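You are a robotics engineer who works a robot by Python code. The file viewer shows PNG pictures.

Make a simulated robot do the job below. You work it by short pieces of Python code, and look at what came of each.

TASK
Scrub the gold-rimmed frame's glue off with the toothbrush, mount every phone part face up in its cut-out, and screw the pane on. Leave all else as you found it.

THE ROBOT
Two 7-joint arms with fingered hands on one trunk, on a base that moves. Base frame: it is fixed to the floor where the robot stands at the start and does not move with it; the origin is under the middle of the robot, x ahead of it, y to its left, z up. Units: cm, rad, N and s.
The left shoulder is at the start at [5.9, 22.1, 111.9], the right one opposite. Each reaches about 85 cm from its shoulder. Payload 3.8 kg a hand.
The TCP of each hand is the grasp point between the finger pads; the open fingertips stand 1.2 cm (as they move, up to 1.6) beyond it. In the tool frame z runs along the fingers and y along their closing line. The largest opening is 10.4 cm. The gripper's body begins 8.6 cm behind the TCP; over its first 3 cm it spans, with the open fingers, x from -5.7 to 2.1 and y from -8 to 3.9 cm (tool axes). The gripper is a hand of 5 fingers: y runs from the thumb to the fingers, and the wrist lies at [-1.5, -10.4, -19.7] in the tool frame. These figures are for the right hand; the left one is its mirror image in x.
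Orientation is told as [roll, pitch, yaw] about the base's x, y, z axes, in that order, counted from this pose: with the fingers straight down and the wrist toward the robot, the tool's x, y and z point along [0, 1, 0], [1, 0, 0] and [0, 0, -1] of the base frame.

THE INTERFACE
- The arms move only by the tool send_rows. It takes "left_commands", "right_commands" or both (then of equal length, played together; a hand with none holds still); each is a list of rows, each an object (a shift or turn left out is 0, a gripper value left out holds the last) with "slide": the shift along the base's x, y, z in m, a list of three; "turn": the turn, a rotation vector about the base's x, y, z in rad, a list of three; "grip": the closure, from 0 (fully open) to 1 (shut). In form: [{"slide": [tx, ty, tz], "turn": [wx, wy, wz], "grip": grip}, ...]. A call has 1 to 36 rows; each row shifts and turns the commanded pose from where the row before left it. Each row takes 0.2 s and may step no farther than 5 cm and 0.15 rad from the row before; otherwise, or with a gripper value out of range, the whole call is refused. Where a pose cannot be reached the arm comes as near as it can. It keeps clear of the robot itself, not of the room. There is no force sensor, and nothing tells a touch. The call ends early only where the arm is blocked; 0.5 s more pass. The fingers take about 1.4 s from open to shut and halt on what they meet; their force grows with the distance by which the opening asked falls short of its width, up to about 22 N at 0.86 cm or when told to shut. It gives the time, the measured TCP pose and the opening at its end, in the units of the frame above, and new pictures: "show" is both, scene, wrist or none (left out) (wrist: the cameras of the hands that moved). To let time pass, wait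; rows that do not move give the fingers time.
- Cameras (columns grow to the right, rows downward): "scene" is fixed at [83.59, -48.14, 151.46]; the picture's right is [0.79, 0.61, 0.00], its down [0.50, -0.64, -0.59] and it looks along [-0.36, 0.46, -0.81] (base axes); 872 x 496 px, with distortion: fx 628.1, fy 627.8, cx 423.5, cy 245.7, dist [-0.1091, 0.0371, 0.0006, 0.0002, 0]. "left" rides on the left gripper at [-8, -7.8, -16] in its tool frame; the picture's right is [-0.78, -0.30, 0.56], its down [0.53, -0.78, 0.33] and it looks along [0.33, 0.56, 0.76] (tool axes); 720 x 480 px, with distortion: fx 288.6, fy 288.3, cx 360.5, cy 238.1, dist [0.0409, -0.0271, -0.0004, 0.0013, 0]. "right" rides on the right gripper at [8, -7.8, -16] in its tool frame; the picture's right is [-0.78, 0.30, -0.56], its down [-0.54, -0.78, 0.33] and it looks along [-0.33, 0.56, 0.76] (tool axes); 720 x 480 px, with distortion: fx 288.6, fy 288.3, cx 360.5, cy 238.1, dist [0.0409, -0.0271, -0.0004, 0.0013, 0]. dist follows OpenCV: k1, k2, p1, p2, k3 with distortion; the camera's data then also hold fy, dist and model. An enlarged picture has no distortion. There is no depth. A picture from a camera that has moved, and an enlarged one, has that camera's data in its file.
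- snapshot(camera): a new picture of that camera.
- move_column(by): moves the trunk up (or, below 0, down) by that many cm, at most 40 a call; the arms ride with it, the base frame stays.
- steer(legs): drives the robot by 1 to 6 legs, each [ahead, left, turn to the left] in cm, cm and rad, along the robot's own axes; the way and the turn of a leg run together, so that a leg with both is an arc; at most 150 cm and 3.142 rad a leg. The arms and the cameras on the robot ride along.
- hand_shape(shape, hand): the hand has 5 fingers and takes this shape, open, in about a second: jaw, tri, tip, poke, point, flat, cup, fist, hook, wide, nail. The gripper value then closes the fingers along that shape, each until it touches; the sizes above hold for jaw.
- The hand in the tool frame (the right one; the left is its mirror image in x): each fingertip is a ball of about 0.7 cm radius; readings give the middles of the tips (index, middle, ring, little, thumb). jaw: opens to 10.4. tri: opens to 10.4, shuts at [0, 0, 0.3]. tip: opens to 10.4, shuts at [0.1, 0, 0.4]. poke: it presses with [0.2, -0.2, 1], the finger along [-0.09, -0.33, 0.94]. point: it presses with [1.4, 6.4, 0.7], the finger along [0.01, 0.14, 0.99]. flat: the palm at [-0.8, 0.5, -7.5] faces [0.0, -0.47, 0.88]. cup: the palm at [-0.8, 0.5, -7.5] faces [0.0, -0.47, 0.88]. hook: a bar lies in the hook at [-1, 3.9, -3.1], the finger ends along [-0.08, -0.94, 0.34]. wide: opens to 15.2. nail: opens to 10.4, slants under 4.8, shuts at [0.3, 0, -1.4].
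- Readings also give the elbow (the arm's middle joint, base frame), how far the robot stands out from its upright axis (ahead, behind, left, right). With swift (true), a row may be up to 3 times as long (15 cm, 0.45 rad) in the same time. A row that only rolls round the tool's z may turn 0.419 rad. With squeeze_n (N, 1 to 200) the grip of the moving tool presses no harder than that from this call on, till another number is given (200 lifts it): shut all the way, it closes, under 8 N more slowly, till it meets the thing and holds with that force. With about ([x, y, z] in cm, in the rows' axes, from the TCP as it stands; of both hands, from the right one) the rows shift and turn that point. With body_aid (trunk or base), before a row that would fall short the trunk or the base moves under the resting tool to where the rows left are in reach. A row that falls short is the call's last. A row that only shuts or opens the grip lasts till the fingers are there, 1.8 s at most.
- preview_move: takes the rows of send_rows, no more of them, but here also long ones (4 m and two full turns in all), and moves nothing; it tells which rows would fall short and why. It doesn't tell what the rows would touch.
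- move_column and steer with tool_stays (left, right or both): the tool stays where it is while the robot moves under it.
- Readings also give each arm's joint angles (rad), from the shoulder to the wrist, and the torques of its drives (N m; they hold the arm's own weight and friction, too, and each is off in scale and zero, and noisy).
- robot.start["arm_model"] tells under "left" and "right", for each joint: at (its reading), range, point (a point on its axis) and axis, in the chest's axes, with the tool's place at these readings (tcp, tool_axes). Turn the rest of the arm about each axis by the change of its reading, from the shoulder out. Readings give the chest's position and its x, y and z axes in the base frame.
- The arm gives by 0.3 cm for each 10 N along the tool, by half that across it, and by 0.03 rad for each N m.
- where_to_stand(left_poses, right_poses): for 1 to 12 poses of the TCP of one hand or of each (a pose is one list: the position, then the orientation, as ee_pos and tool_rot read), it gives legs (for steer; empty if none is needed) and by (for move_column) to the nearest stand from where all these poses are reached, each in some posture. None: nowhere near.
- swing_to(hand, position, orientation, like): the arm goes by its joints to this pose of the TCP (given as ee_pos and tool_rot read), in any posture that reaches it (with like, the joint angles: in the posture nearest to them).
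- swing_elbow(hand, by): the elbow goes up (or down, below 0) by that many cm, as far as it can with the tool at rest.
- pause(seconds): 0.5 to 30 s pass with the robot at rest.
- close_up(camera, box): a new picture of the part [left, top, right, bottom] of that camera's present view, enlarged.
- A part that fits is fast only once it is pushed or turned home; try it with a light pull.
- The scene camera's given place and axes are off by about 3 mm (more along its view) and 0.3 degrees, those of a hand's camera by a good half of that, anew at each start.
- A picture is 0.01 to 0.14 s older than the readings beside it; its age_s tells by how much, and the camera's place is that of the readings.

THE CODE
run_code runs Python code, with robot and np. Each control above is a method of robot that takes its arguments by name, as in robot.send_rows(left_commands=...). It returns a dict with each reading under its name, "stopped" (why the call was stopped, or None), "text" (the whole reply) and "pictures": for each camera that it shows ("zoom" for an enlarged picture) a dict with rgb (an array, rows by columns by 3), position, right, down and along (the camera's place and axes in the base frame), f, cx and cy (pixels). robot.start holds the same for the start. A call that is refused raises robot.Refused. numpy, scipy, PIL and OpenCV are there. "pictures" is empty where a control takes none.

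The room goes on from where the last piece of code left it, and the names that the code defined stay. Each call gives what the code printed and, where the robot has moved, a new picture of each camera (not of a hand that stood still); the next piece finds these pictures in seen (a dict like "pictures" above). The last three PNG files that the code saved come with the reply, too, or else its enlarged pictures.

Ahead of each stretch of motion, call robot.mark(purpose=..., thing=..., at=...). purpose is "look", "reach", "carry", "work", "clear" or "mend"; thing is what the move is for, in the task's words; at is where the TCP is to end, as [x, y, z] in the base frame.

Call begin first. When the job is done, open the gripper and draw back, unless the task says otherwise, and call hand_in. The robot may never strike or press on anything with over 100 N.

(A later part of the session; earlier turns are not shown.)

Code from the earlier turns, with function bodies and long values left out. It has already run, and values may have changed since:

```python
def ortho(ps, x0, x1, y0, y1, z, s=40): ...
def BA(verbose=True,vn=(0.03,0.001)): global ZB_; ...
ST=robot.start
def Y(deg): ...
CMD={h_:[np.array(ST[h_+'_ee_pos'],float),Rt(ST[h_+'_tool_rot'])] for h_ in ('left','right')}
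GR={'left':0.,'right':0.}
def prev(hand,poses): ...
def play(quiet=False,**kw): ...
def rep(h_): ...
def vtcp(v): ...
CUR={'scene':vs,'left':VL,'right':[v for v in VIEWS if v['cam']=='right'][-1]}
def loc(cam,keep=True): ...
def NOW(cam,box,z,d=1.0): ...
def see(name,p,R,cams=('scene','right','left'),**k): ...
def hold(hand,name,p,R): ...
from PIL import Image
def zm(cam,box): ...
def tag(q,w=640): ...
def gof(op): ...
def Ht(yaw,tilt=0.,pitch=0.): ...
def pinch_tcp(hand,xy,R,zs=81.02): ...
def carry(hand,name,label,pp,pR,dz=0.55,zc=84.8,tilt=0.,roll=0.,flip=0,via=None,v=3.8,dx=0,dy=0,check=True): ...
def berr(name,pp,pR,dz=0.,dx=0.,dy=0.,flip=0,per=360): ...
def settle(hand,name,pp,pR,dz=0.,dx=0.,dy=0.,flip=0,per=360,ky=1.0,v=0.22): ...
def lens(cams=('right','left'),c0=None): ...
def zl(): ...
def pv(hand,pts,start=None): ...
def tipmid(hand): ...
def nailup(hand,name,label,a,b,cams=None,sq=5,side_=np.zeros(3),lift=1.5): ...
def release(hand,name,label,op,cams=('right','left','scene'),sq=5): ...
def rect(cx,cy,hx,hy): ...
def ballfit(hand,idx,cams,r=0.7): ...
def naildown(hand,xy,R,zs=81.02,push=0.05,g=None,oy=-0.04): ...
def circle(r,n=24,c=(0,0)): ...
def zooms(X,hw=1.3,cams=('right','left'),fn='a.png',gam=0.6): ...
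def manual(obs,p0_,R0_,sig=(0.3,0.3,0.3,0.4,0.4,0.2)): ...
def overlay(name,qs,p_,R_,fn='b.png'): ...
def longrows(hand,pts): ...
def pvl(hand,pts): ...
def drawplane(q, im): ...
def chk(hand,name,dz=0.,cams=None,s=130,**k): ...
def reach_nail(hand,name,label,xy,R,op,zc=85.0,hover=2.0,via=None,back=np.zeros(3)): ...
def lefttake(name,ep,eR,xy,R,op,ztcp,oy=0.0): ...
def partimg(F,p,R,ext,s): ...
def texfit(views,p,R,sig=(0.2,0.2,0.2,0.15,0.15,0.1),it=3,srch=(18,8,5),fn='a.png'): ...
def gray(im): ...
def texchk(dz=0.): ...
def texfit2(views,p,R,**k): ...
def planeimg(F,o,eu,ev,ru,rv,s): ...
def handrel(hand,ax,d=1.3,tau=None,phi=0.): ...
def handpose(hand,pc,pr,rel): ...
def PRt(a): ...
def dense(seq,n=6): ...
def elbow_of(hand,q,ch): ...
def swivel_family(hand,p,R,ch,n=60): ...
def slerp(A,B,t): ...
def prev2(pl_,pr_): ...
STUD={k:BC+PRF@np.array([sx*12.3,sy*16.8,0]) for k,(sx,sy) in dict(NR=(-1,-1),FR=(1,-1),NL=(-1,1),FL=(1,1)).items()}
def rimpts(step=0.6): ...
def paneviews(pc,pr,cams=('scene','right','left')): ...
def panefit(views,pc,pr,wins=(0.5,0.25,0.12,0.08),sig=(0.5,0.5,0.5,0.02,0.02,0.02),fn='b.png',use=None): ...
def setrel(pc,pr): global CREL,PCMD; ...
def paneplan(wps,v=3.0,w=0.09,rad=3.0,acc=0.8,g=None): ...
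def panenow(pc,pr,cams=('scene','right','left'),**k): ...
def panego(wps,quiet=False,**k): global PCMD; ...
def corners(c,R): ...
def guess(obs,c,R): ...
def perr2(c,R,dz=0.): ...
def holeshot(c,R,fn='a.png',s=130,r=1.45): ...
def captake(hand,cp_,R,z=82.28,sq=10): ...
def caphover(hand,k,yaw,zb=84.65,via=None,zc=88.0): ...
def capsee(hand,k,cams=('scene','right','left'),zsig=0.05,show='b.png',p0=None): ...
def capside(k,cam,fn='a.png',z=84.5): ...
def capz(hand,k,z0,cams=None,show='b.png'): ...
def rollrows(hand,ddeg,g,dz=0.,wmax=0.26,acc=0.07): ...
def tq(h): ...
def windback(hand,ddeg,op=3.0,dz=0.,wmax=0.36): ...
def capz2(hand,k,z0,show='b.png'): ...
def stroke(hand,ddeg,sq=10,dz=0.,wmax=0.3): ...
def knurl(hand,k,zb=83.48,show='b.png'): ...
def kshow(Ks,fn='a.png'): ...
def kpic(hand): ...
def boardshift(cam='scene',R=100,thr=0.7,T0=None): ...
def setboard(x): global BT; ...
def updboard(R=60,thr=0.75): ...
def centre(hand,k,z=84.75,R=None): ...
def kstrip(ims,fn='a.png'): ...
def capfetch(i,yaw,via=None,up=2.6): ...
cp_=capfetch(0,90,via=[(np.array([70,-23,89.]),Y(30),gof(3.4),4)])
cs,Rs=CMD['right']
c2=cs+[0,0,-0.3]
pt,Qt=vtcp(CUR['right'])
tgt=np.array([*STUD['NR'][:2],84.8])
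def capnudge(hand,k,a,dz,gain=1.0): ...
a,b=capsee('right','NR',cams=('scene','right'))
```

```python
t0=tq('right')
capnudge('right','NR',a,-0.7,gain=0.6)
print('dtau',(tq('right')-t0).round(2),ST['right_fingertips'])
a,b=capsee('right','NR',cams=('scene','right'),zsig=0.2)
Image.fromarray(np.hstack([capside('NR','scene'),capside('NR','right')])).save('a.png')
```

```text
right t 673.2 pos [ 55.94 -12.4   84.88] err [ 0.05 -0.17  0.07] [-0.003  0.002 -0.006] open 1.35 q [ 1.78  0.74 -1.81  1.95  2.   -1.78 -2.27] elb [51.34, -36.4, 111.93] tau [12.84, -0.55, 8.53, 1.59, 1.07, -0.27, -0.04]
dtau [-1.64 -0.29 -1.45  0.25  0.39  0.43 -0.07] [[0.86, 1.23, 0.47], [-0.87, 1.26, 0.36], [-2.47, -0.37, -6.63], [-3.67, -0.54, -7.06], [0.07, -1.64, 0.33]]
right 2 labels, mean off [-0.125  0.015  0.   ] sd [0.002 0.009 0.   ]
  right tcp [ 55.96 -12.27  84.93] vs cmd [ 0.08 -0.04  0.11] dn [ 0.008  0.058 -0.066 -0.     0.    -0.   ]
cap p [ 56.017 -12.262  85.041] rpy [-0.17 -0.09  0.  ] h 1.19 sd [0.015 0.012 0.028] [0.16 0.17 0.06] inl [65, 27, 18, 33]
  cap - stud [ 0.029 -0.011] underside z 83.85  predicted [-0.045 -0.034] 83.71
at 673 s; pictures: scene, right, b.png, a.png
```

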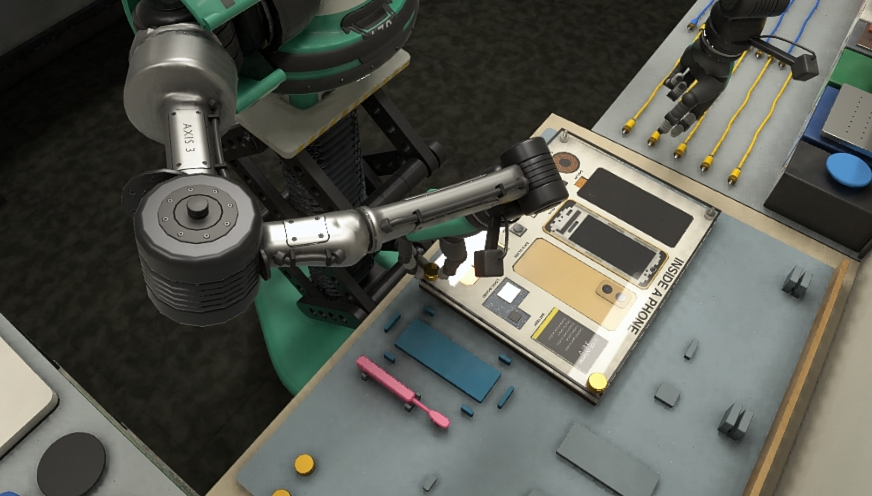

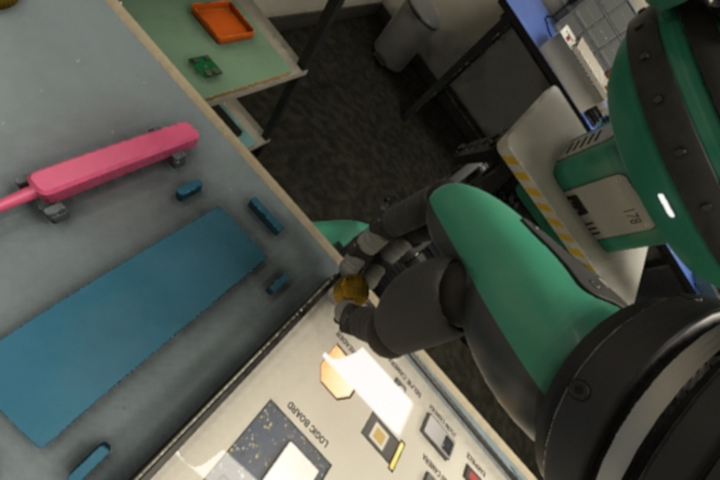

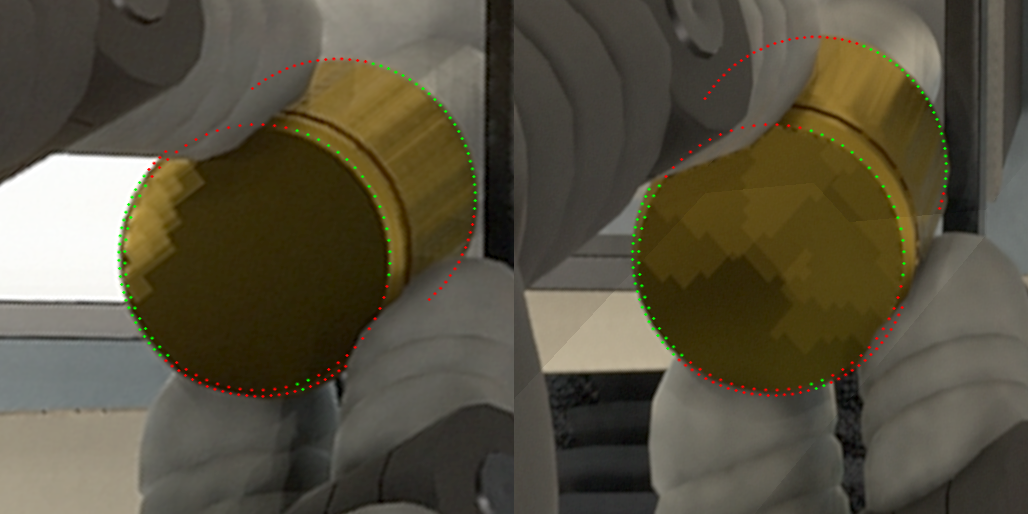

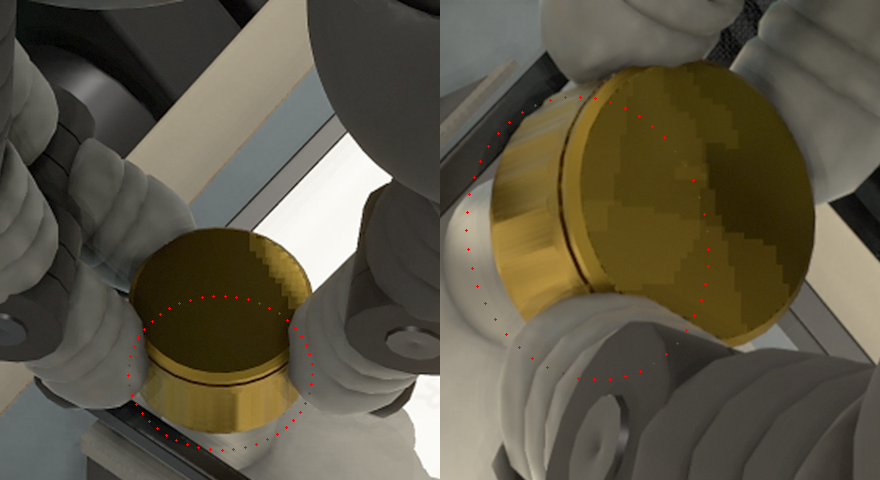

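```python
def yawnow(hand): Q=CMD[hand][1]; return np.degrees(np.arctan2(Q[1,1],Q[0,1]))
def capz3(hand,k,z0,cams=None,show='b.png'):
    """height of the cap's underside from the scene camera (and the hand's), its axis being the stud's"""
    cams=cams or ('scene',)
    a,b=see('cap',np.array([*STUD[k][:2],z0+1.19]),np.eye(3),cams=cams,sig=(0.004,0.004,0.3,0.002,0.002,0.001),wins=(0.12,0.08,0.05),show=show)
    print('  underside z %.3f'%(a[2]-1.19),cams); return a[2]-1.19
robot.mark(purpose='work',thing='screw cap of the pane (near right)',at=[*map(float,STUD['NR'][:2]),84.8])
cs,Rs=CMD['right']
rows=rollrows('right',-135,1.0,dz=-0.07,wmax=0.26); print(prev('right',rows))
play(right=rows,squeeze_n=10); print(ST['right_fingertips']); TURN={'NR':135}
z=capz3('right','NR',83.78,show='a.png')
```

```text
every row is in reach
right t 675.9 pos [ 55.94 -12.39  84.82] err [ 0.05 -0.16  0.08] [ 0.006  0.005 -0.001] open 1.53 q [ 1.72  1.5  -1.84  2.46  1.48 -0.74 -0.22] elb [32.95, -47.61, 111.29] tau [7.76, 0.14, 8.85, 1.57, 0.04, 1.16, 0.0]
[[0.93, 1.31, 0.4], [-0.87, 1.26, 0.36], [-2.47, -0.37, -6.63], [-3.67, -0.54, -7.06], [0.04, -1.6, 0.23]]
cap p [ 55.988 -12.251  84.957] rpy [-0.04 -0.02 -0.  ] h 1.19 sd [0.004 0.004 0.011] [0.11 0.11 0.06] inl [47]
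  underside z 83.767 ('scene',)
at 676 s; pictures: scene, right, a.png
```

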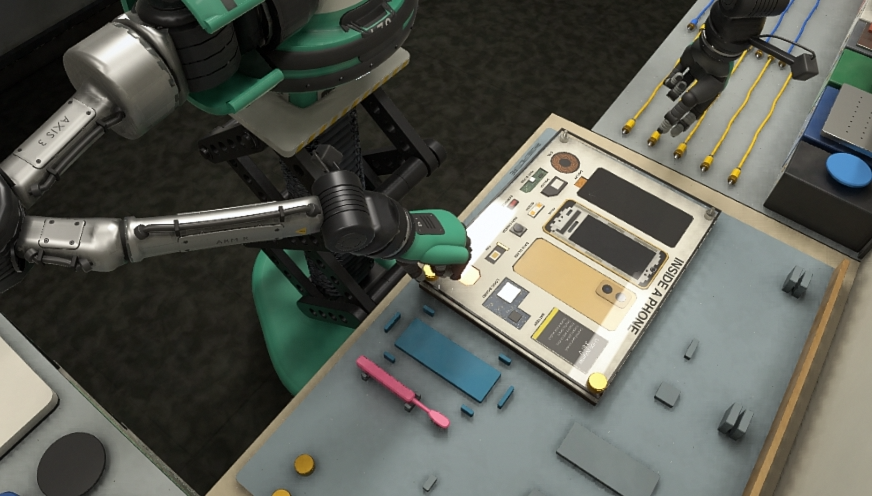

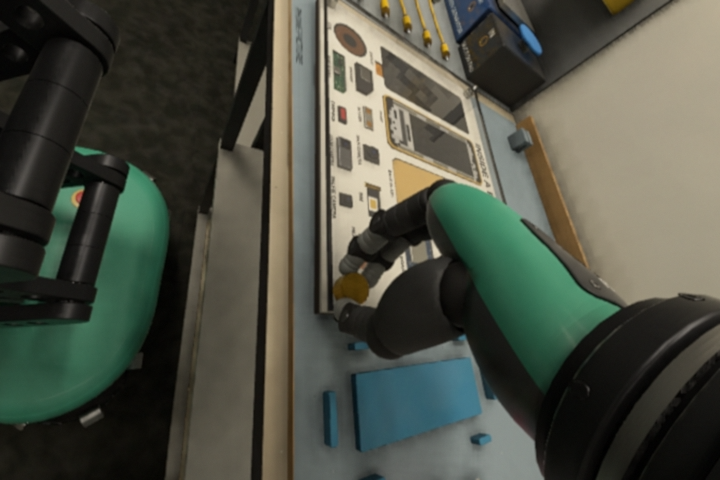

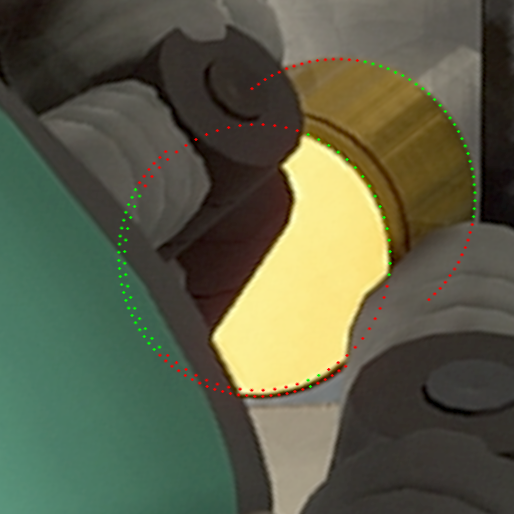

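```python
import io, contextlib
def quietly(f,*a,**k):
    s=io.StringIO()
    with contextlib.redirect_stdout(s): r=f(*a,**k)
    return r,s.getvalue()
def cycle(hand,k,back,fwd,sq=10,dz=-0.03,op=3.0):
    g=gof(op); cs,Rs=CMD[hand]
    rb=[(cs,Rs,g)]+rollrows(hand,back,g,wmax=0.36,acc=0.09)
    t=prev(hand,rb)
    if 'every row' not in t: print('back',t); return False
    play(quiet=True,**{hand:rb})
    if not stroke(hand,-fwd,sq=sq,dz=dz): return False
    TURN[k]+=fwd; return True
def boardok():
    x,s=quietly(updboard,R=30); print('  board moved %.2f deg'%np.degrees(x[0]),x[1:].round(3)); return x
ZN=[(135,83.767)]
for i in range(3):
    if not cycle('right','NR',190,190): break
    boardok(); z=capz3('right','NR',ZN[-1][1]-0.053,show='a.png'); ZN.append((TURN['NR'],z))
print([(t,round(z,3),round(z+t/3600,3)) for t,z in ZN])
```

```text
right t 684.7 pos [ 56.03 -12.37  84.7 ] err [ 0.14 -0.14 -0.01] [ 0.003 -0.     0.002] open 1.41 q [ 1.9   1.49 -2.02  2.46  1.48 -0.73 -0.22] elb [32.82, -47.79, 111.53] tau [9.66, -1.18, 11.27, 1.94, 0.15, 1.81, 0.08]
  tips [[0.99, 1.23, 0.42], [-0.93, 1.31, 0.29], [0.08, -1.52, 0.15]]
  board moved -0.01 deg [-0.003 -0.001]
cap p [ 55.984 -12.25   84.9  ] rpy [-0.03 -0.02 -0.  ] h 1.19 sd [0.004 0.004 0.012] [0.11 0.11 0.06] inl [42]
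  underside z 83.710 ('scene',)
right t 693.2 pos [ 55.95 -12.29  84.66] err [ 0.06 -0.06 -0.02] [ 0.008  0.006 -0.006] open 1.43 q [ 1.92  1.5  -2.03  2.46  1.49 -0.73 -0.22] elb [32.78, -48.04, 111.05] tau [7.38, -0.85, 8.44, 2.02, 0.25, 0.58, 0.07]
  tips [[0.9, 1.21, 0.43], [-0.98, 1.2, 0.39], [-0.05, -1.5, 0.14]]
  board moved 0.00 deg [ 0.001 -0.002]
cap p [ 55.985 -12.252  84.85 ] rpy [-0.03 -0.02 -0.  ] h 1.19 sd [0.004 0.004 0.012] [0.11 0.11 0.06] inl [41]
  underside z 83.660 ('scene',)
right t 701.7 pos [ 56.   -12.27  84.86] err [ 0.11 -0.04  0.21] [ 0.006  0.005 -0.006] open 1.03 q [ 1.92  1.5  -2.04  2.46  1.48 -0.73 -0.21] elb [32.89, -47.67, 111.29] tau [8.0, -0.87, 9.45, 1.64, 0.06, 1.1, -0.03]
  tips [[0.96, 1.23, 0.51], [-1.05, 1.31, 0.32], [0.09, -1.6, 0.37]]
  board moved -0.00 deg [-0.002 -0.002]
cap p [ 55.983 -12.254  84.802] rpy [-0.03 -0.02  0.  ] h 1.19 sd [0.004 0.004 0.011] [0.11 0.11 0.06] inl [53]
  underside z 83.612 ('scene',)
[(135, 83.767, 83.804), (325, np.float64(83.71), np.float64(83.801)), (515, np.float64(83.66), np.float64(83.803)), (705, np.float64(83.612), np.float64(83.808))]
at 702 s; pictures: scene, right, a.png
```

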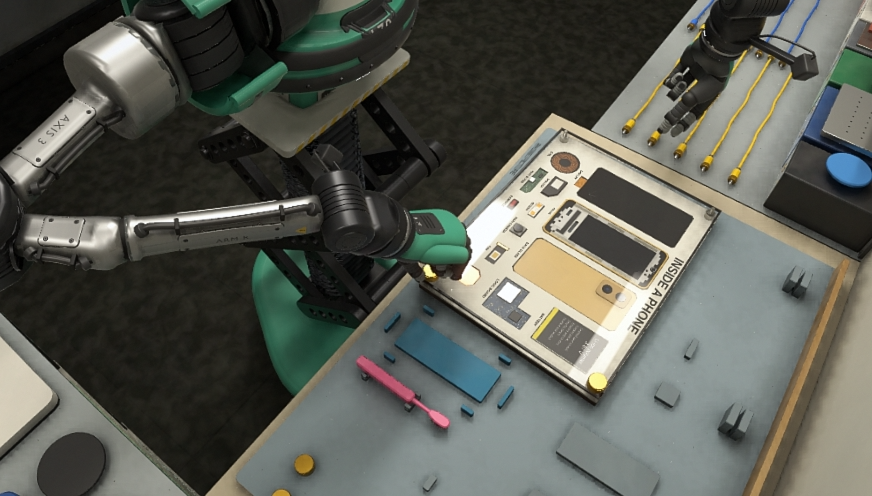

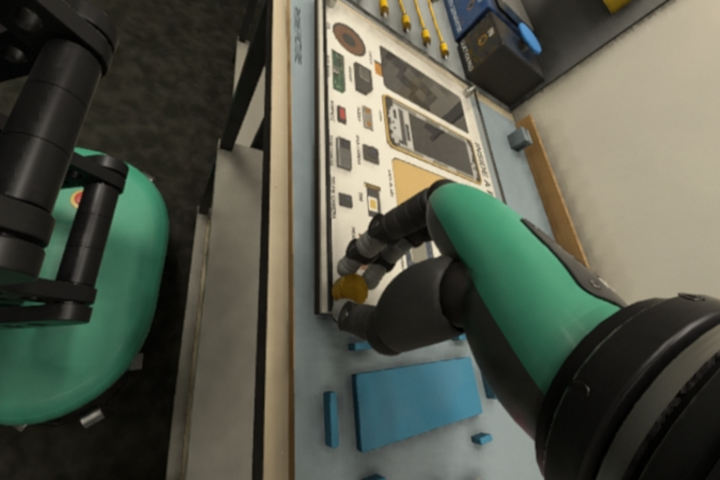

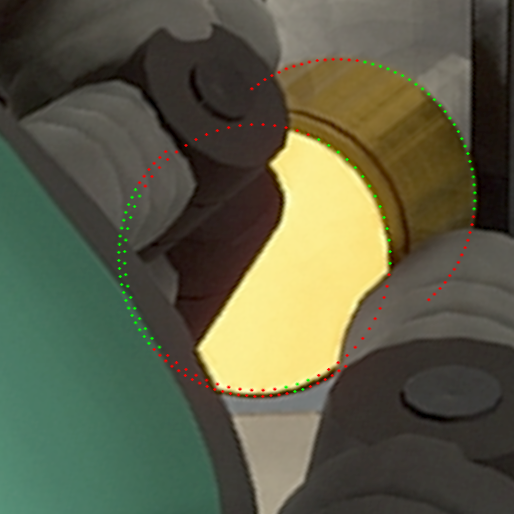

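```python
zFR=capz3('right','FR',83.47,show='b.png')
for i in range(2):
    if not cycle('right','NR',190,190,dz=0): break
    boardok(); z=capz3('right','NR',ZN[-1][1]-0.053,show='a.png'); ZN.append((TURN['NR'],z))
print([(t,round(z,3),round(z+t/3600,3)) for t,z in ZN])
```

```text
cap p [ 80.58  -12.524  84.704] rpy [-0.04  0.02 -0.  ] h 1.19 sd [0.003 0.004 0.011] [0.11 0.11 0.06] inl [142]
  underside z 83.514 ('scene',)
right t 710.3 pos [ 56.02 -12.29  84.8 ] err [ 0.13 -0.06  0.15] [ 0.009  0.007 -0.002] open 1.47 q [ 1.95  1.5  -2.07  2.46  1.5  -0.73 -0.22] elb [32.72, -47.73, 111.34] tau [6.69, -1.3, 7.64, 2.39, 0.56, 0.65, 0.13]
  tips [[0.99, 1.22, 0.35], [-0.8, 1.37, 0.25], [0.1, -1.58, 0.29]]
  board moved 0.00 deg [-0.001 -0.003]
cap p [ 55.982 -12.257  84.75 ] rpy [-0.03 -0.02 -0.  ] h 1.19 sd [0.004 0.004 0.012] [0.11 0.11 0.06] inl [41]
  underside z 83.560 ('scene',)
right t 718.8 pos [ 56.03 -12.25  84.91] err [ 0.14 -0.02  0.26] [ 0.003  0.004 -0.007] open 1.44 q [ 1.92  1.5  -2.04  2.47  1.48 -0.73 -0.2 ] elb [32.93, -47.68, 111.37] tau [8.06, -0.99, 9.51, 1.74, 0.1, 1.24, -0.01]
  tips [[0.96, 1.24, 0.38], [-0.9, 1.29, 0.32], [-0.01, -1.7, 0.33]]
  board moved -0.00 deg [ 0. -0.]
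cap p [ 55.981 -12.257  84.702] rpy [-0.03 -0.02 -0.  ] h 1.19 sd [0.004 0.004 0.011] [0.11 0.11 0.06] inl [50]
  underside z 83.512 ('scene',)
[(135, 83.767, 83.804), (325, np.float64(83.71), np.float64(83.801)), (515, np.float64(83.66), np.float64(83.803)), (705, np.float64(83.612), np.float64(83.808)), (895, np.float64(83.56), np.float64(83.809)), (1085, np.float64(83.512), np.float64(83.814))]
at 719 s; pictures: scene, right, b.png, a.png
```

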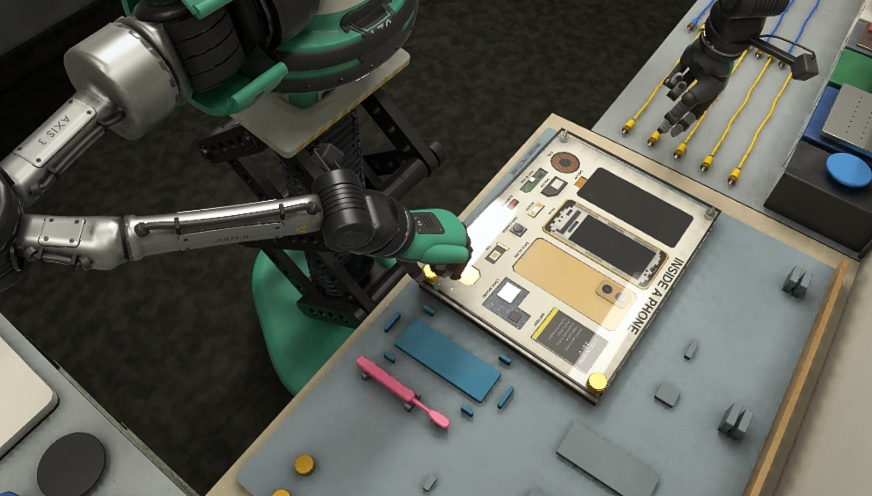

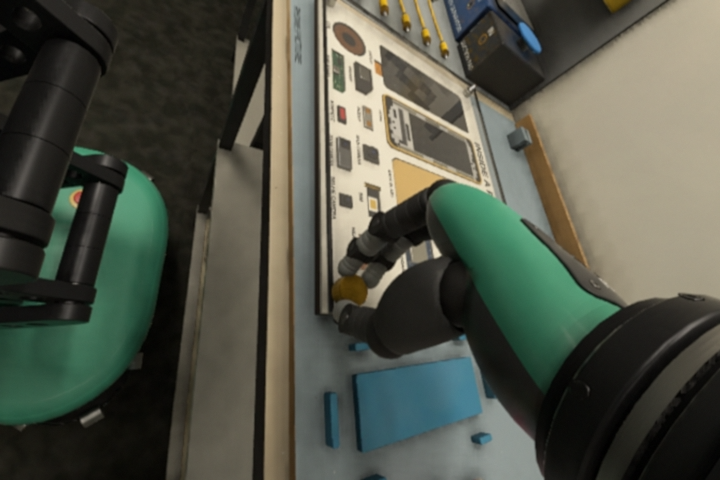

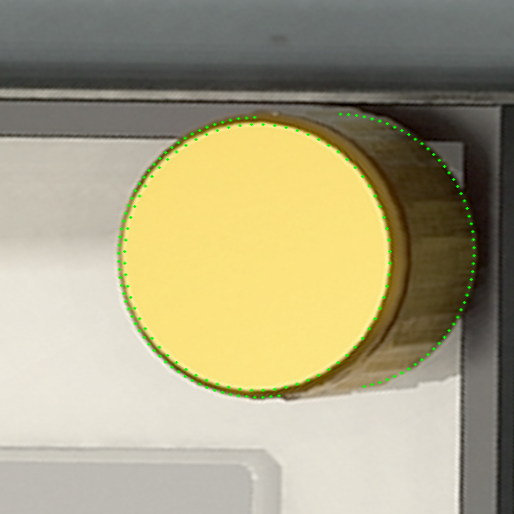

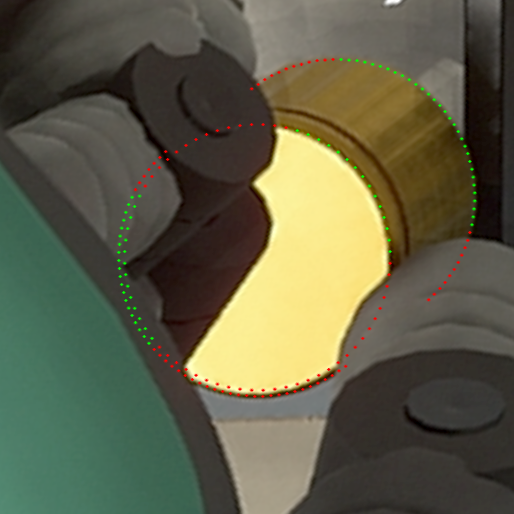

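```python
g=gof(3.0); cs,Rs=CMD['right']
rb=[(cs,Rs,g)]+rollrows('right',150,g,wmax=0.36,acc=0.09); print(prev('right',rb)); play(right=rb)
pt,Qt=loc('right'); print('cap top in tool',(Qt.T@(np.array([*STUD['NR'][:2],83.5+1.19])-pt)).round(2),'tips z',[round((pt+Qt@np.array(t))[2],2) for t in ST['right_fingertips']])
Image.fromarray(np.hstack([capside('NR','scene'),capside('NR','right')])).save('a.png')
```

```text
every row is in reach
right t 722.4 pos [ 55.98 -12.33  84.79] err [ 0.09 -0.1   0.14] [ 0.001  0.003 -0.004] open 2.99 q [ 1.9   0.66 -1.96  1.98  1.97 -1.76 -2.48] elb [52.5, -34.59, 114.72] tau [14.51, -0.63, 9.54, 1.05, 0.56, -0.82, 0.07]
right 3 labels, mean off [0.153 0.078 0.   ] sd [0.009 0.007 0.   ]
  right tcp [ 56.03 -12.33  84.8 ] vs cmd [ 0.14 -0.09  0.14] dn [ 0.013 -0.057  0.013  0.     0.    -0.   ]
cap top in tool [-0.08 -0.    0.11] tips z [np.float64(84.45), np.float64(84.36), np.float64(90.45), np.float64(91.01), np.float64(84.46)]
at 722 s; pictures: scene, right, a.png
```

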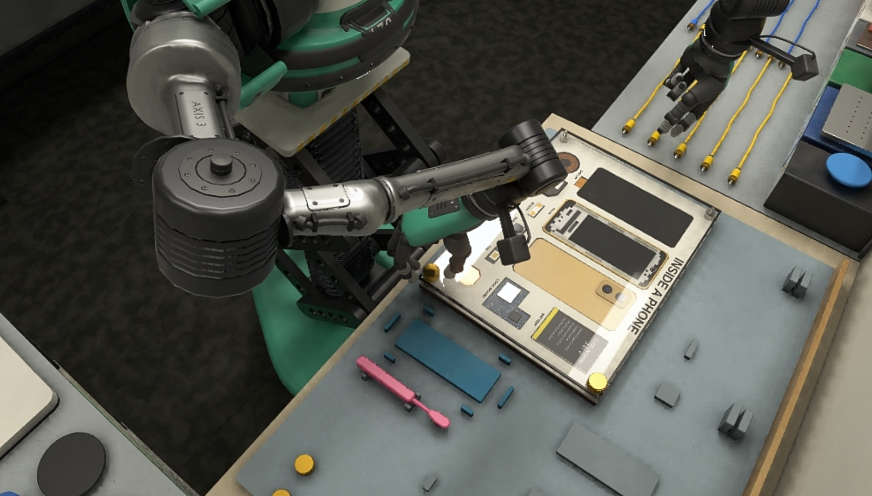

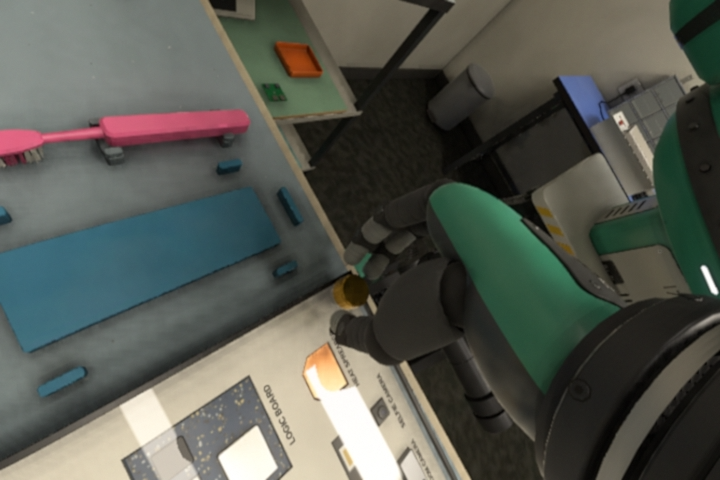

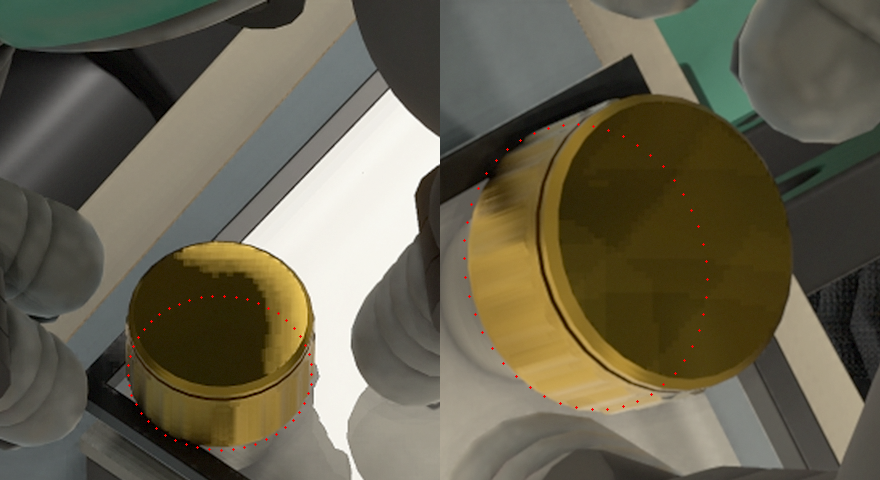

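```python
def tips3(hand): return np.array(ST[hand+'_fingertips'])[[0,1,4]]
def twist(hand):
    """how far the three fingertips are wound round the tool's axis (deg), + = lagging behind a clockwise turn"""
    t=tips3(hand); return np.degrees(np.arctan2(t[:,1],t[:,0]))
def home(hand,k,step=27,nmax=5,sq=12,lim=7,first=None):
    ims=[kpic(hand)]; a0=twist(hand); print('  start',tips3(hand).tolist())
    for i in range(nmax):
        s_=first if (first and i==0) else step
        rows=rollrows(hand,-s_,1.0); t=prev(hand,rows)
        if 'every row' not in t: print(t); break
        play(quiet=True,squeeze_n=sq,**{hand:rows}); TURN[k]+=s_
        d=(twist(hand)-a0+180)%360-180; ims.append(kpic(hand))
        print('  at',TURN[k],'tips',tips3(hand).tolist(),'wound',d.round(0),'tau7',tq(hand)[6])
        if abs(d[2])>lim or abs(d.mean())>lim*0.8: print('  resists'); break
    Image.fromarray(np.hstack([i[20:470,40:340] for i in ims[-4:]])).save('a.png'); return ims
cs,Rs=CMD['right']
play(right=[(cs+[0,0,-0.1],Rs,gof(3.0)),(cs+[0,0,-0.1],Rs,1.0)],squeeze_n=12)
ims=home('right','NR',first=45,nmax=4)
boardok(); z=capz3('right','NR',83.49)
```

```text
right t 723.7 pos [ 55.94 -12.47  84.77] err [ 0.05 -0.24  0.22] [-0.002  0.001 -0.008] open 1.26 q [ 1.92  0.65 -1.98  1.98  1.98 -1.74 -2.48] elb [52.75, -34.26, 114.93] tau [14.0, -0.19, 8.72, 0.05, 0.1, -0.14, -0.1]
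  start [[0.86, 0.97, 0.34], [-0.87, 1.24, 0.41], [-0.07, -1.83, 0.25]]
  at 1130 tips [[0.86, 0.58, 0.38], [-0.9, 1.04, 0.59], [-0.04, -0.96, 0.09]] wound [-14.   6.  -0.] tau7 -0.19
  at 1157 tips [[0.91, 0.67, 0.4], [-0.99, 0.95, 0.62], [0.02, -0.93, 0.19]] wound [-12.  11.   3.] tau7 -0.18
  at 1184 tips [[0.91, 0.67, 0.4], [-0.94, 1.12, 0.69], [-0.12, -0.98, 0.11]] wound [-12.   5.  -5.] tau7 -0.1
  at 1211 tips [[0.91, 0.67, 0.4], [-0.94, 1.12, 0.69], [-0.14, -0.9, 0.06]] wound [-12.   5.  -7.] tau7 -0.06
  board moved -0.15 deg [0.095 0.098]
cap p [ 56.034 -12.126  84.654] rpy [-0.   -0.03  0.  ] h 1.19 sd [0.004 0.004 0.012] [0.11 0.11 0.06] inl [40]
  underside z 83.464 ('scene',)
at 730 s; pictures: scene, right, a.png, b.png
```

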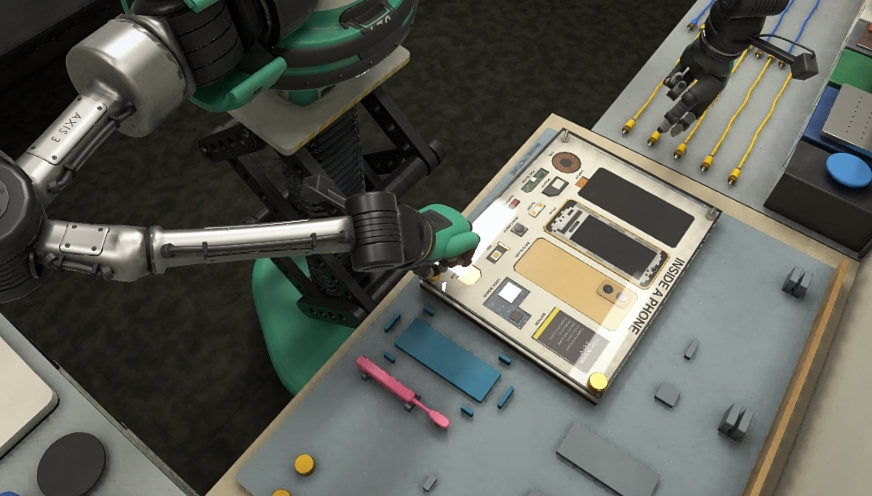

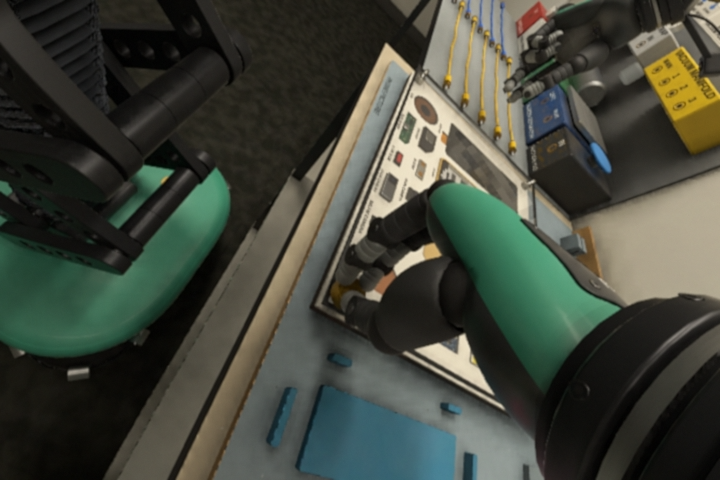

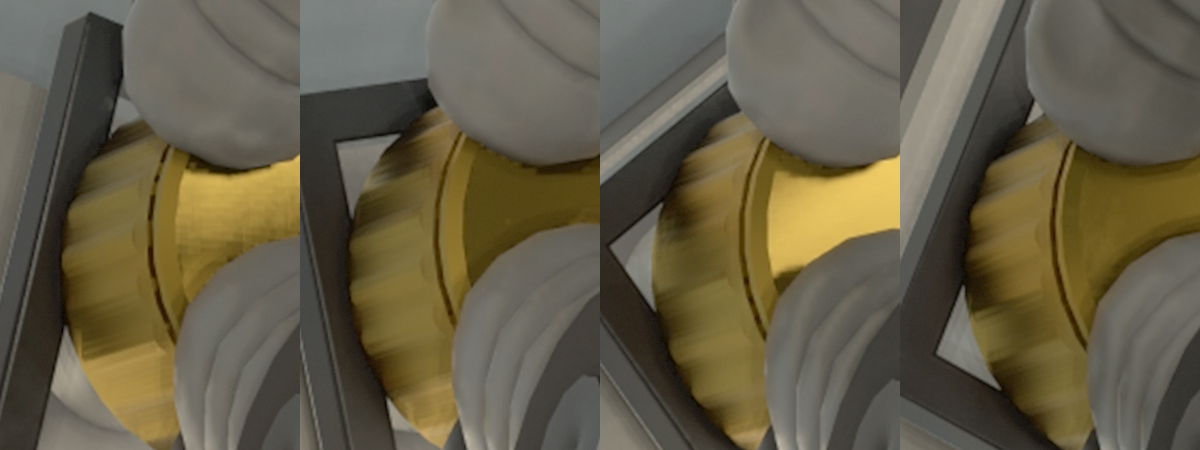

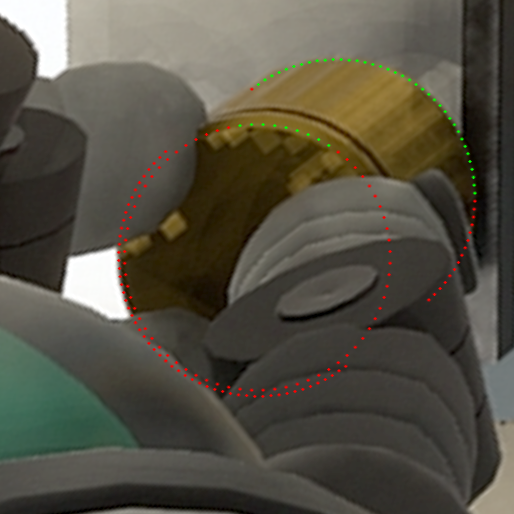

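```python
rep('right')
g=gof(3.0); cs,Rs=CMD['right']
rb=[(cs,Rs,g)]+rollrows('right',100,g,wmax=0.36,acc=0.09); print(prev('right',rb)); play(right=rb)
boardok()
def capintool(hand,k,zb=83.48):
    pt,Qt=loc(hand); e=Qt.T@(np.array([*STUD[k][:2],zb+1.19])-pt)
    print('cap top in tool',e.round(2),'tips z',[round(float((pt+Qt@np.array(t))[2]),2) for t in tips3(hand)]); return pt,Qt,e
capintool('right','NR'); z=capz3('right','NR',83.47)
Image.fromarray(np.hstack([capside('NR','scene'),capside('NR','right')])).save('a.png')
```

```text
right t 730.2 pos [ 55.87 -12.16  85.27] err [-0.02  0.07  0.72] [ 0.007  0.006 -0.003] open 0.62 q [ 1.93  1.37 -2.03  2.3   1.91 -0.84 -0.85] elb [36.02, -47.07, 112.93] tau [6.83, -0.63, 5.52, 0.28, -0.64, -0.49, -0.06]
every row is in reach
right t 733.3 pos [ 55.9  -12.39  84.99] err [ 0.01 -0.16  0.44] [-0.005  0.005 -0.006] open 2.93 q [ 1.91  0.75 -1.97  1.94  2.12 -1.63 -2.2 ] elb [50.6, -36.81, 114.19] tau [14.39, -0.92, 9.47, 0.92, 0.72, -0.48, 0.07]
  board moved -0.03 deg [-0.006  0.018]
right 5 labels, mean off [0.008 0.035 0.   ] sd [0.004 0.008 0.   ]
  right tcp [ 55.94 -12.35  84.87] vs cmd [ 0.05 -0.12  0.31] dn [-0.032  0.011  0.016 -0.    -0.     0.   ]
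cap top in tool [-0.23 -0.12  0.2 ] tips z [84.44, 84.46, 84.64]
cap p [ 56.018 -12.104  84.677] rpy [-0.06 -0.02  0.  ] h 1.19 sd [0.003 0.004 0.009] [0.11 0.11 0.06] inl [132]
  underside z 83.487 ('scene',)
at 733 s; pictures: scene, right, b.png, a.png
```

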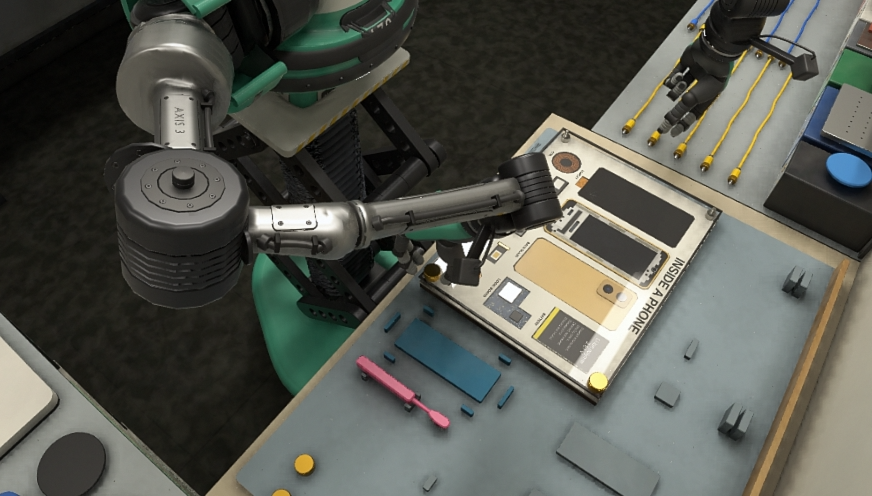

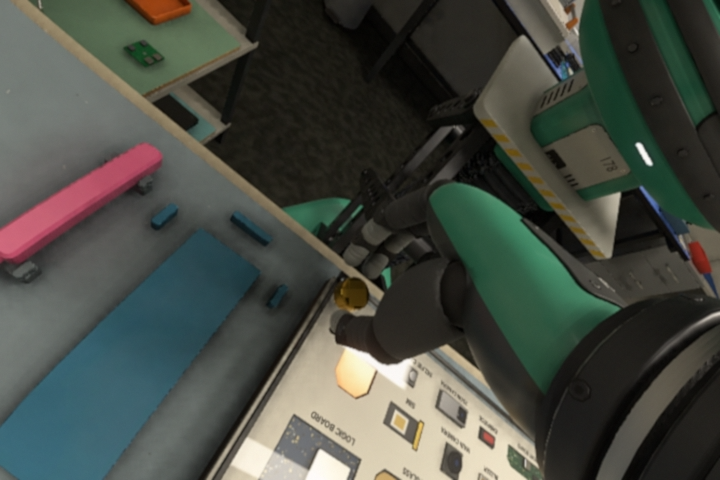

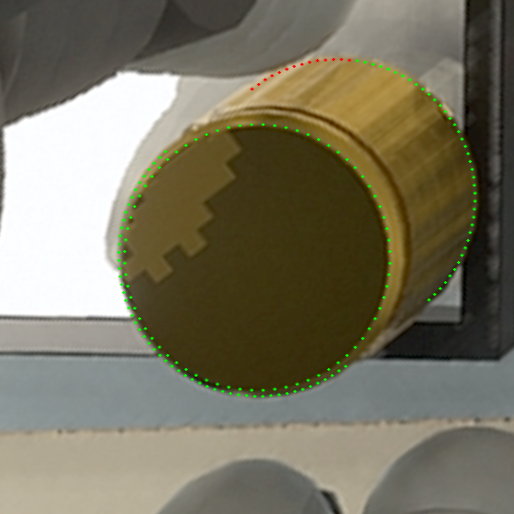

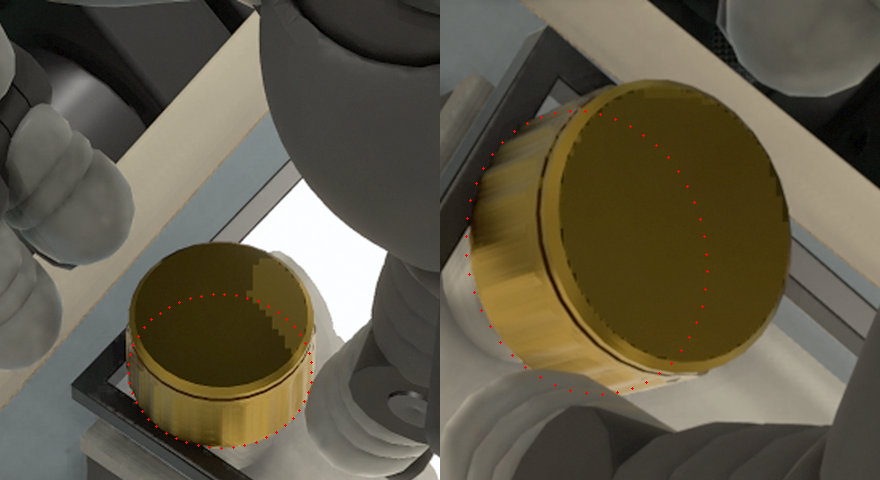

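```python
def recentre(hand,k,zt=-0.06,zb=83.48,g=None,gain=0.85):
    pt,Qt=vtcp(CUR[hand]); e=Qt.T@(np.array([*STUD[k][:2],zb+1.19])-pt)-np.array([0,0.03,zt])
    cs,Rs=CMD[hand]; d=Qt@e*np.array([gain,gain,1]); g=GR[hand] if g is None else g
    return [(cs+d*0.6,Rs,g),(cs+d,Rs,g)]
robot.mark(purpose='work',thing='screw cap of the pane (near right)',at=[*map(float,STUD['NR'][:2]),84.62])
t0=tq('right'); play(right=recentre('right','NR')); print((tq('right')-t0).round(2),tips3('right').tolist())
capintool('right','NR')
Image.fromarray(np.hstack([capside('NR','scene'),capside('NR','right')])).save('a.png')
```

```text
right t 734.1 pos [ 56.08 -12.13  84.75] err [ 0.09 -0.11  0.45] [-0.006  0.    -0.006] open 2.96 q [ 1.9   0.74 -1.97  1.93  2.12 -1.62 -2.2 ] elb [50.96, -36.83, 114.73] tau [12.79, -0.55, 7.63, 1.05, 0.49, -0.29, -0.09]
[-1.6   0.37 -1.84  0.13 -0.23  0.19 -0.16] [[0.86, 2.27, 0.43], [-0.91, 2.19, 0.41], [0.0, -2.3, 0.23]]
right 5 labels, mean off [-0.034  0.096  0.   ] sd [0.008 0.006 0.   ]
  right tcp [ 56.   -12.03  84.73] vs cmd [ 0.02 -0.01  0.43] dn [ 0.009 -0.014  0.021 -0.     0.     0.001]
cap top in tool [ 0.08 -0.01  0.06] tips z [84.29, 84.31, 84.51]
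at 734 s; pictures: scene, right, a.png
```

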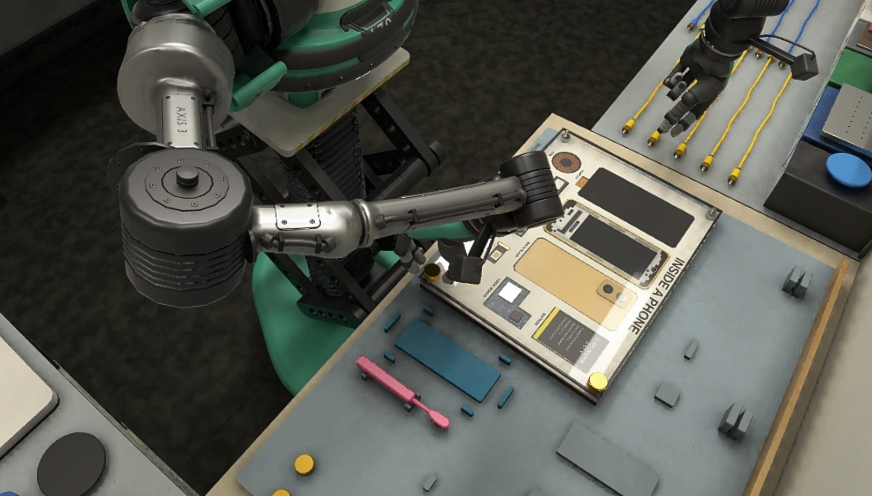

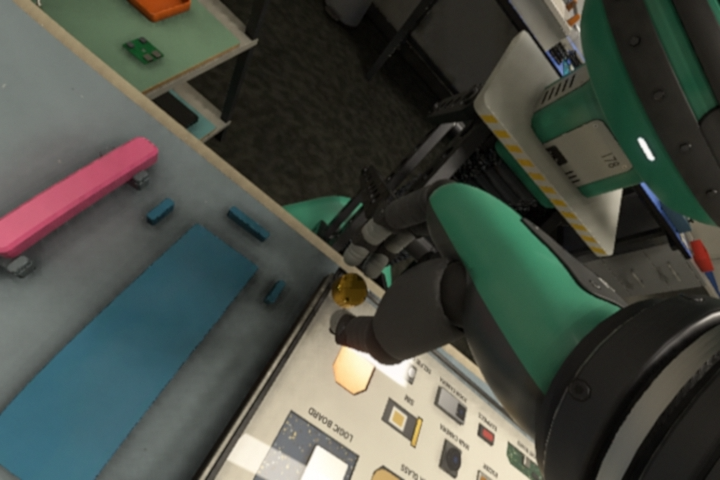

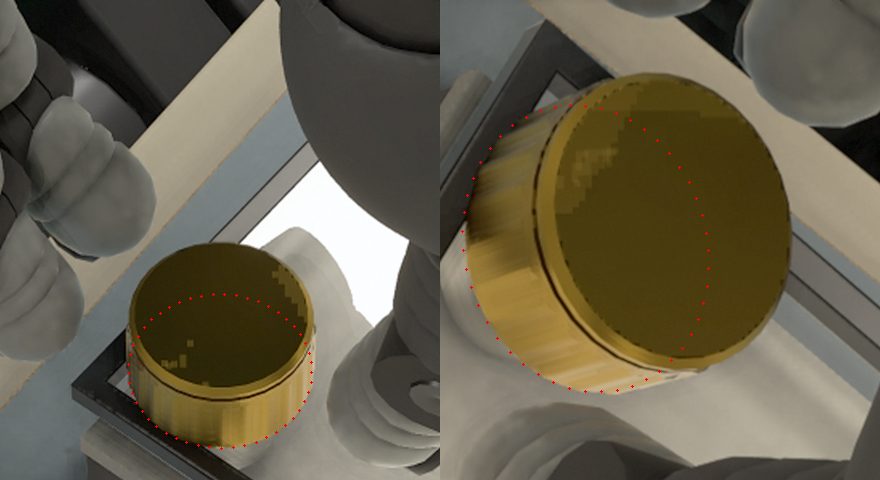

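```python
cs,Rs=CMD['right']
play(right=[(cs+[0,0,-0.1],Rs,gof(3.0)),(cs+[0,0,-0.1],Rs,1.0)],squeeze_n=10)
ims=home('right','NR',step=27,nmax=1,sq=10); rep('right')
boardok(); z=capz3('right','NR',83.48)
```

```text
right t 735.5 pos [ 56.02 -12.02  84.78] err [ 0.03 -0.    0.58] [-0.005  0.002 -0.006] open 0.66 q [ 1.9   0.74 -1.97  1.93  2.12 -1.62 -2.2 ] elb [50.96, -36.83, 114.73] tau [11.66, -0.04, 5.61, 0.69, 0.05, -0.84, 0.04]
  start [[0.88, 1.11, 0.39], [-0.92, 0.89, 0.47], [-0.2, -1.47, 0.33]]
  at 1238 tips [[1.02, 0.86, 0.39], [-1.0, 0.12, 0.13], [0.22, 0.26, -0.22]] wound [-11.  37. 148.] tau7 0.12
  resists
right t 737.0 pos [ 56.15 -12.14  84.6 ] err [ 0.16 -0.12  0.4 ] [-0.003  0.003 -0.002] open 0.3 q [ 1.9   0.89 -1.97  1.96  2.2  -1.45 -1.91] elb [48.34, -39.69, 113.88] tau [11.59, -0.54, 5.65, 0.67, -0.29, -1.32, 0.12]
Traceback (most recent call last):
  File "code319", line 4, in quietly
    with contextlib.redirect_stdout(s): r=f(*a,**k)
                                          ~^^^^^^^^
  File "code308", line 15, in updboard
    x=boardshift(R=R,thr=thr)      # about the present pane centre
  File "code307", line 15, in boardshift
    s=least_squares(f,np.zeros(3),loss='soft_l1',f_scale=0.03)
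  File "code307", line 14, in <lambda>
    f=lambda x:((A-c)@Rz(x[0])[:2,:2].T+c+x[1:]-B).ravel()
                 ~^~
ValueError: operands could not be broadcast together with shapes (0,) (2,)
at 737 s; pictures: scene, right, a.png
```

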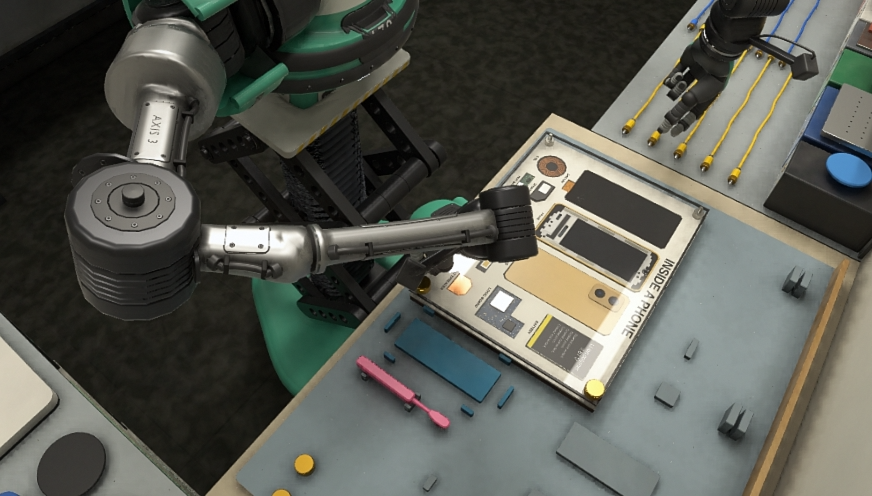

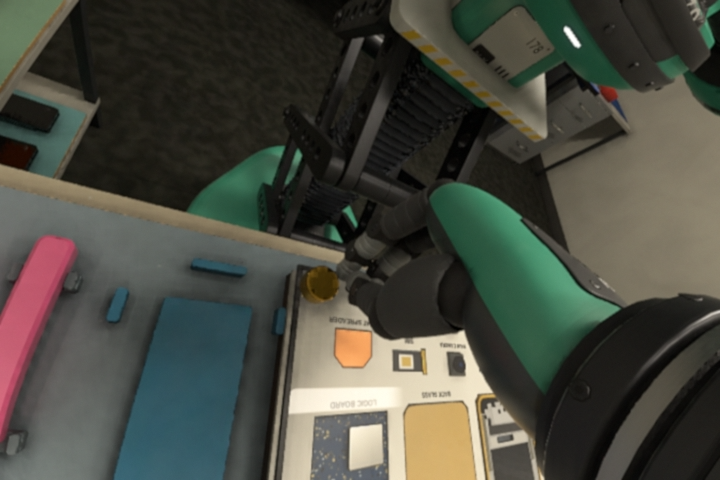

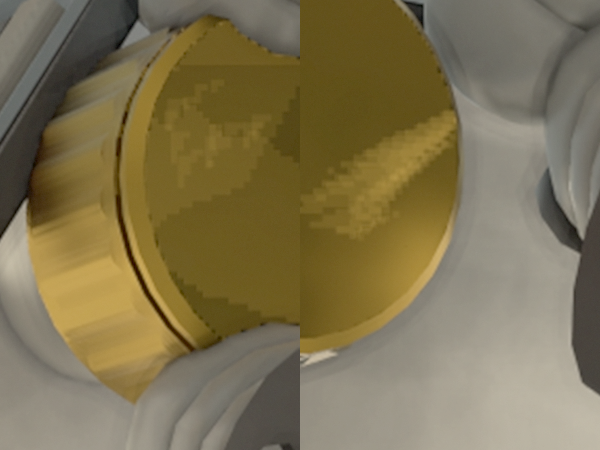

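```python
x=updboard(R=120,thr=0.7); x=updboard(R=20)
print({k:v[:2].round(2) for k,v in STUD.items()})
pt,Qt,e=capintool('right','NR'); print('tips world',np.round([pt+Qt@np.array(t) for t in ST['right_fingertips']],2).tolist())
a=robot.close_up(camera='scene',box=[380,240,560,400])['pictures']['zoom']['rgb']; Image.fromarray(np.clip(255*(a/255.)**0.8,0,255).astype(np.uint8)).save('b.png')
a=robot.close_up(camera='right',box=[220,240,400,360])['pictures']['zoom']['rgb']; Image.fromarray(np.clip(255*(a/255.)**0.8,0,255).astype(np.uint8)).save('c.png')
Image.fromarray(ortho(NOW('scene',(48,86,-20,27),82),48,86,-20,27,ZB_,s=18)).save('a.png')
```

```text
0 0.84 [-1.324 -1.996]
1 0.9 [-0.882 -1.969]
3 0.83 [-0.07  -1.542]
4 0.71 [-0.07  -1.921]
5 0.92 [-1.365 -2.29 ]
15 0.91 [-0.988 -1.032]
16 0.89 [-0.847 -1.031]
17 0.77 [-0.616 -1.022]
turn 2.91 deg, shift [-0.716 -1.651] res 0.015
board in all: 0.49 deg [-0.89 -2.41]
0 0.98 [0.004 0.007]
1 0.99 [ 0.001 -0.005]
3 0.98 [-0.005 -0.007]
4 0.98 [-0.004  0.006]
5 0.99 [0.005 0.003]
15 0.99 [-0.009  0.007]
16 0.97 [-0.005  0.005]
17 0.82 [0.005 0.01 ]
18 0.79 [-0.005  0.011]
turn 0.00 deg, shift [-0.001  0.004] res 0.011
board in all: 0.49 deg [-0.89 -2.4 ]
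{'NR': array([ 56.16, -14.36]), 'FR': array([ 80.74, -13.46]), 'NL': array([54.92, 19.21]), 'FL': array([79.51, 20.12])}
right 3 labels, mean off [-0.026  0.018  0.   ] sd [0.016 0.005 0.   ]
  right tcp [ 56.07 -11.98  84.61] vs cmd [0.09 0.04 0.41] dn [ 0.05  -0.012  0.004  0.     0.    -0.   ]
cap top in tool [ 2.24 -0.82 -0.07] tips z [84.21, 84.48, 84.83]
tips world [[54.94, -12.68, 84.21], [56.27, -10.99, 84.48], [57.24, -9.85, 91.12], [57.84, -8.59, 91.63], [55.76, -12.11, 84.83]]
at 737 s; pictures: b.png, c.png, a.png
```

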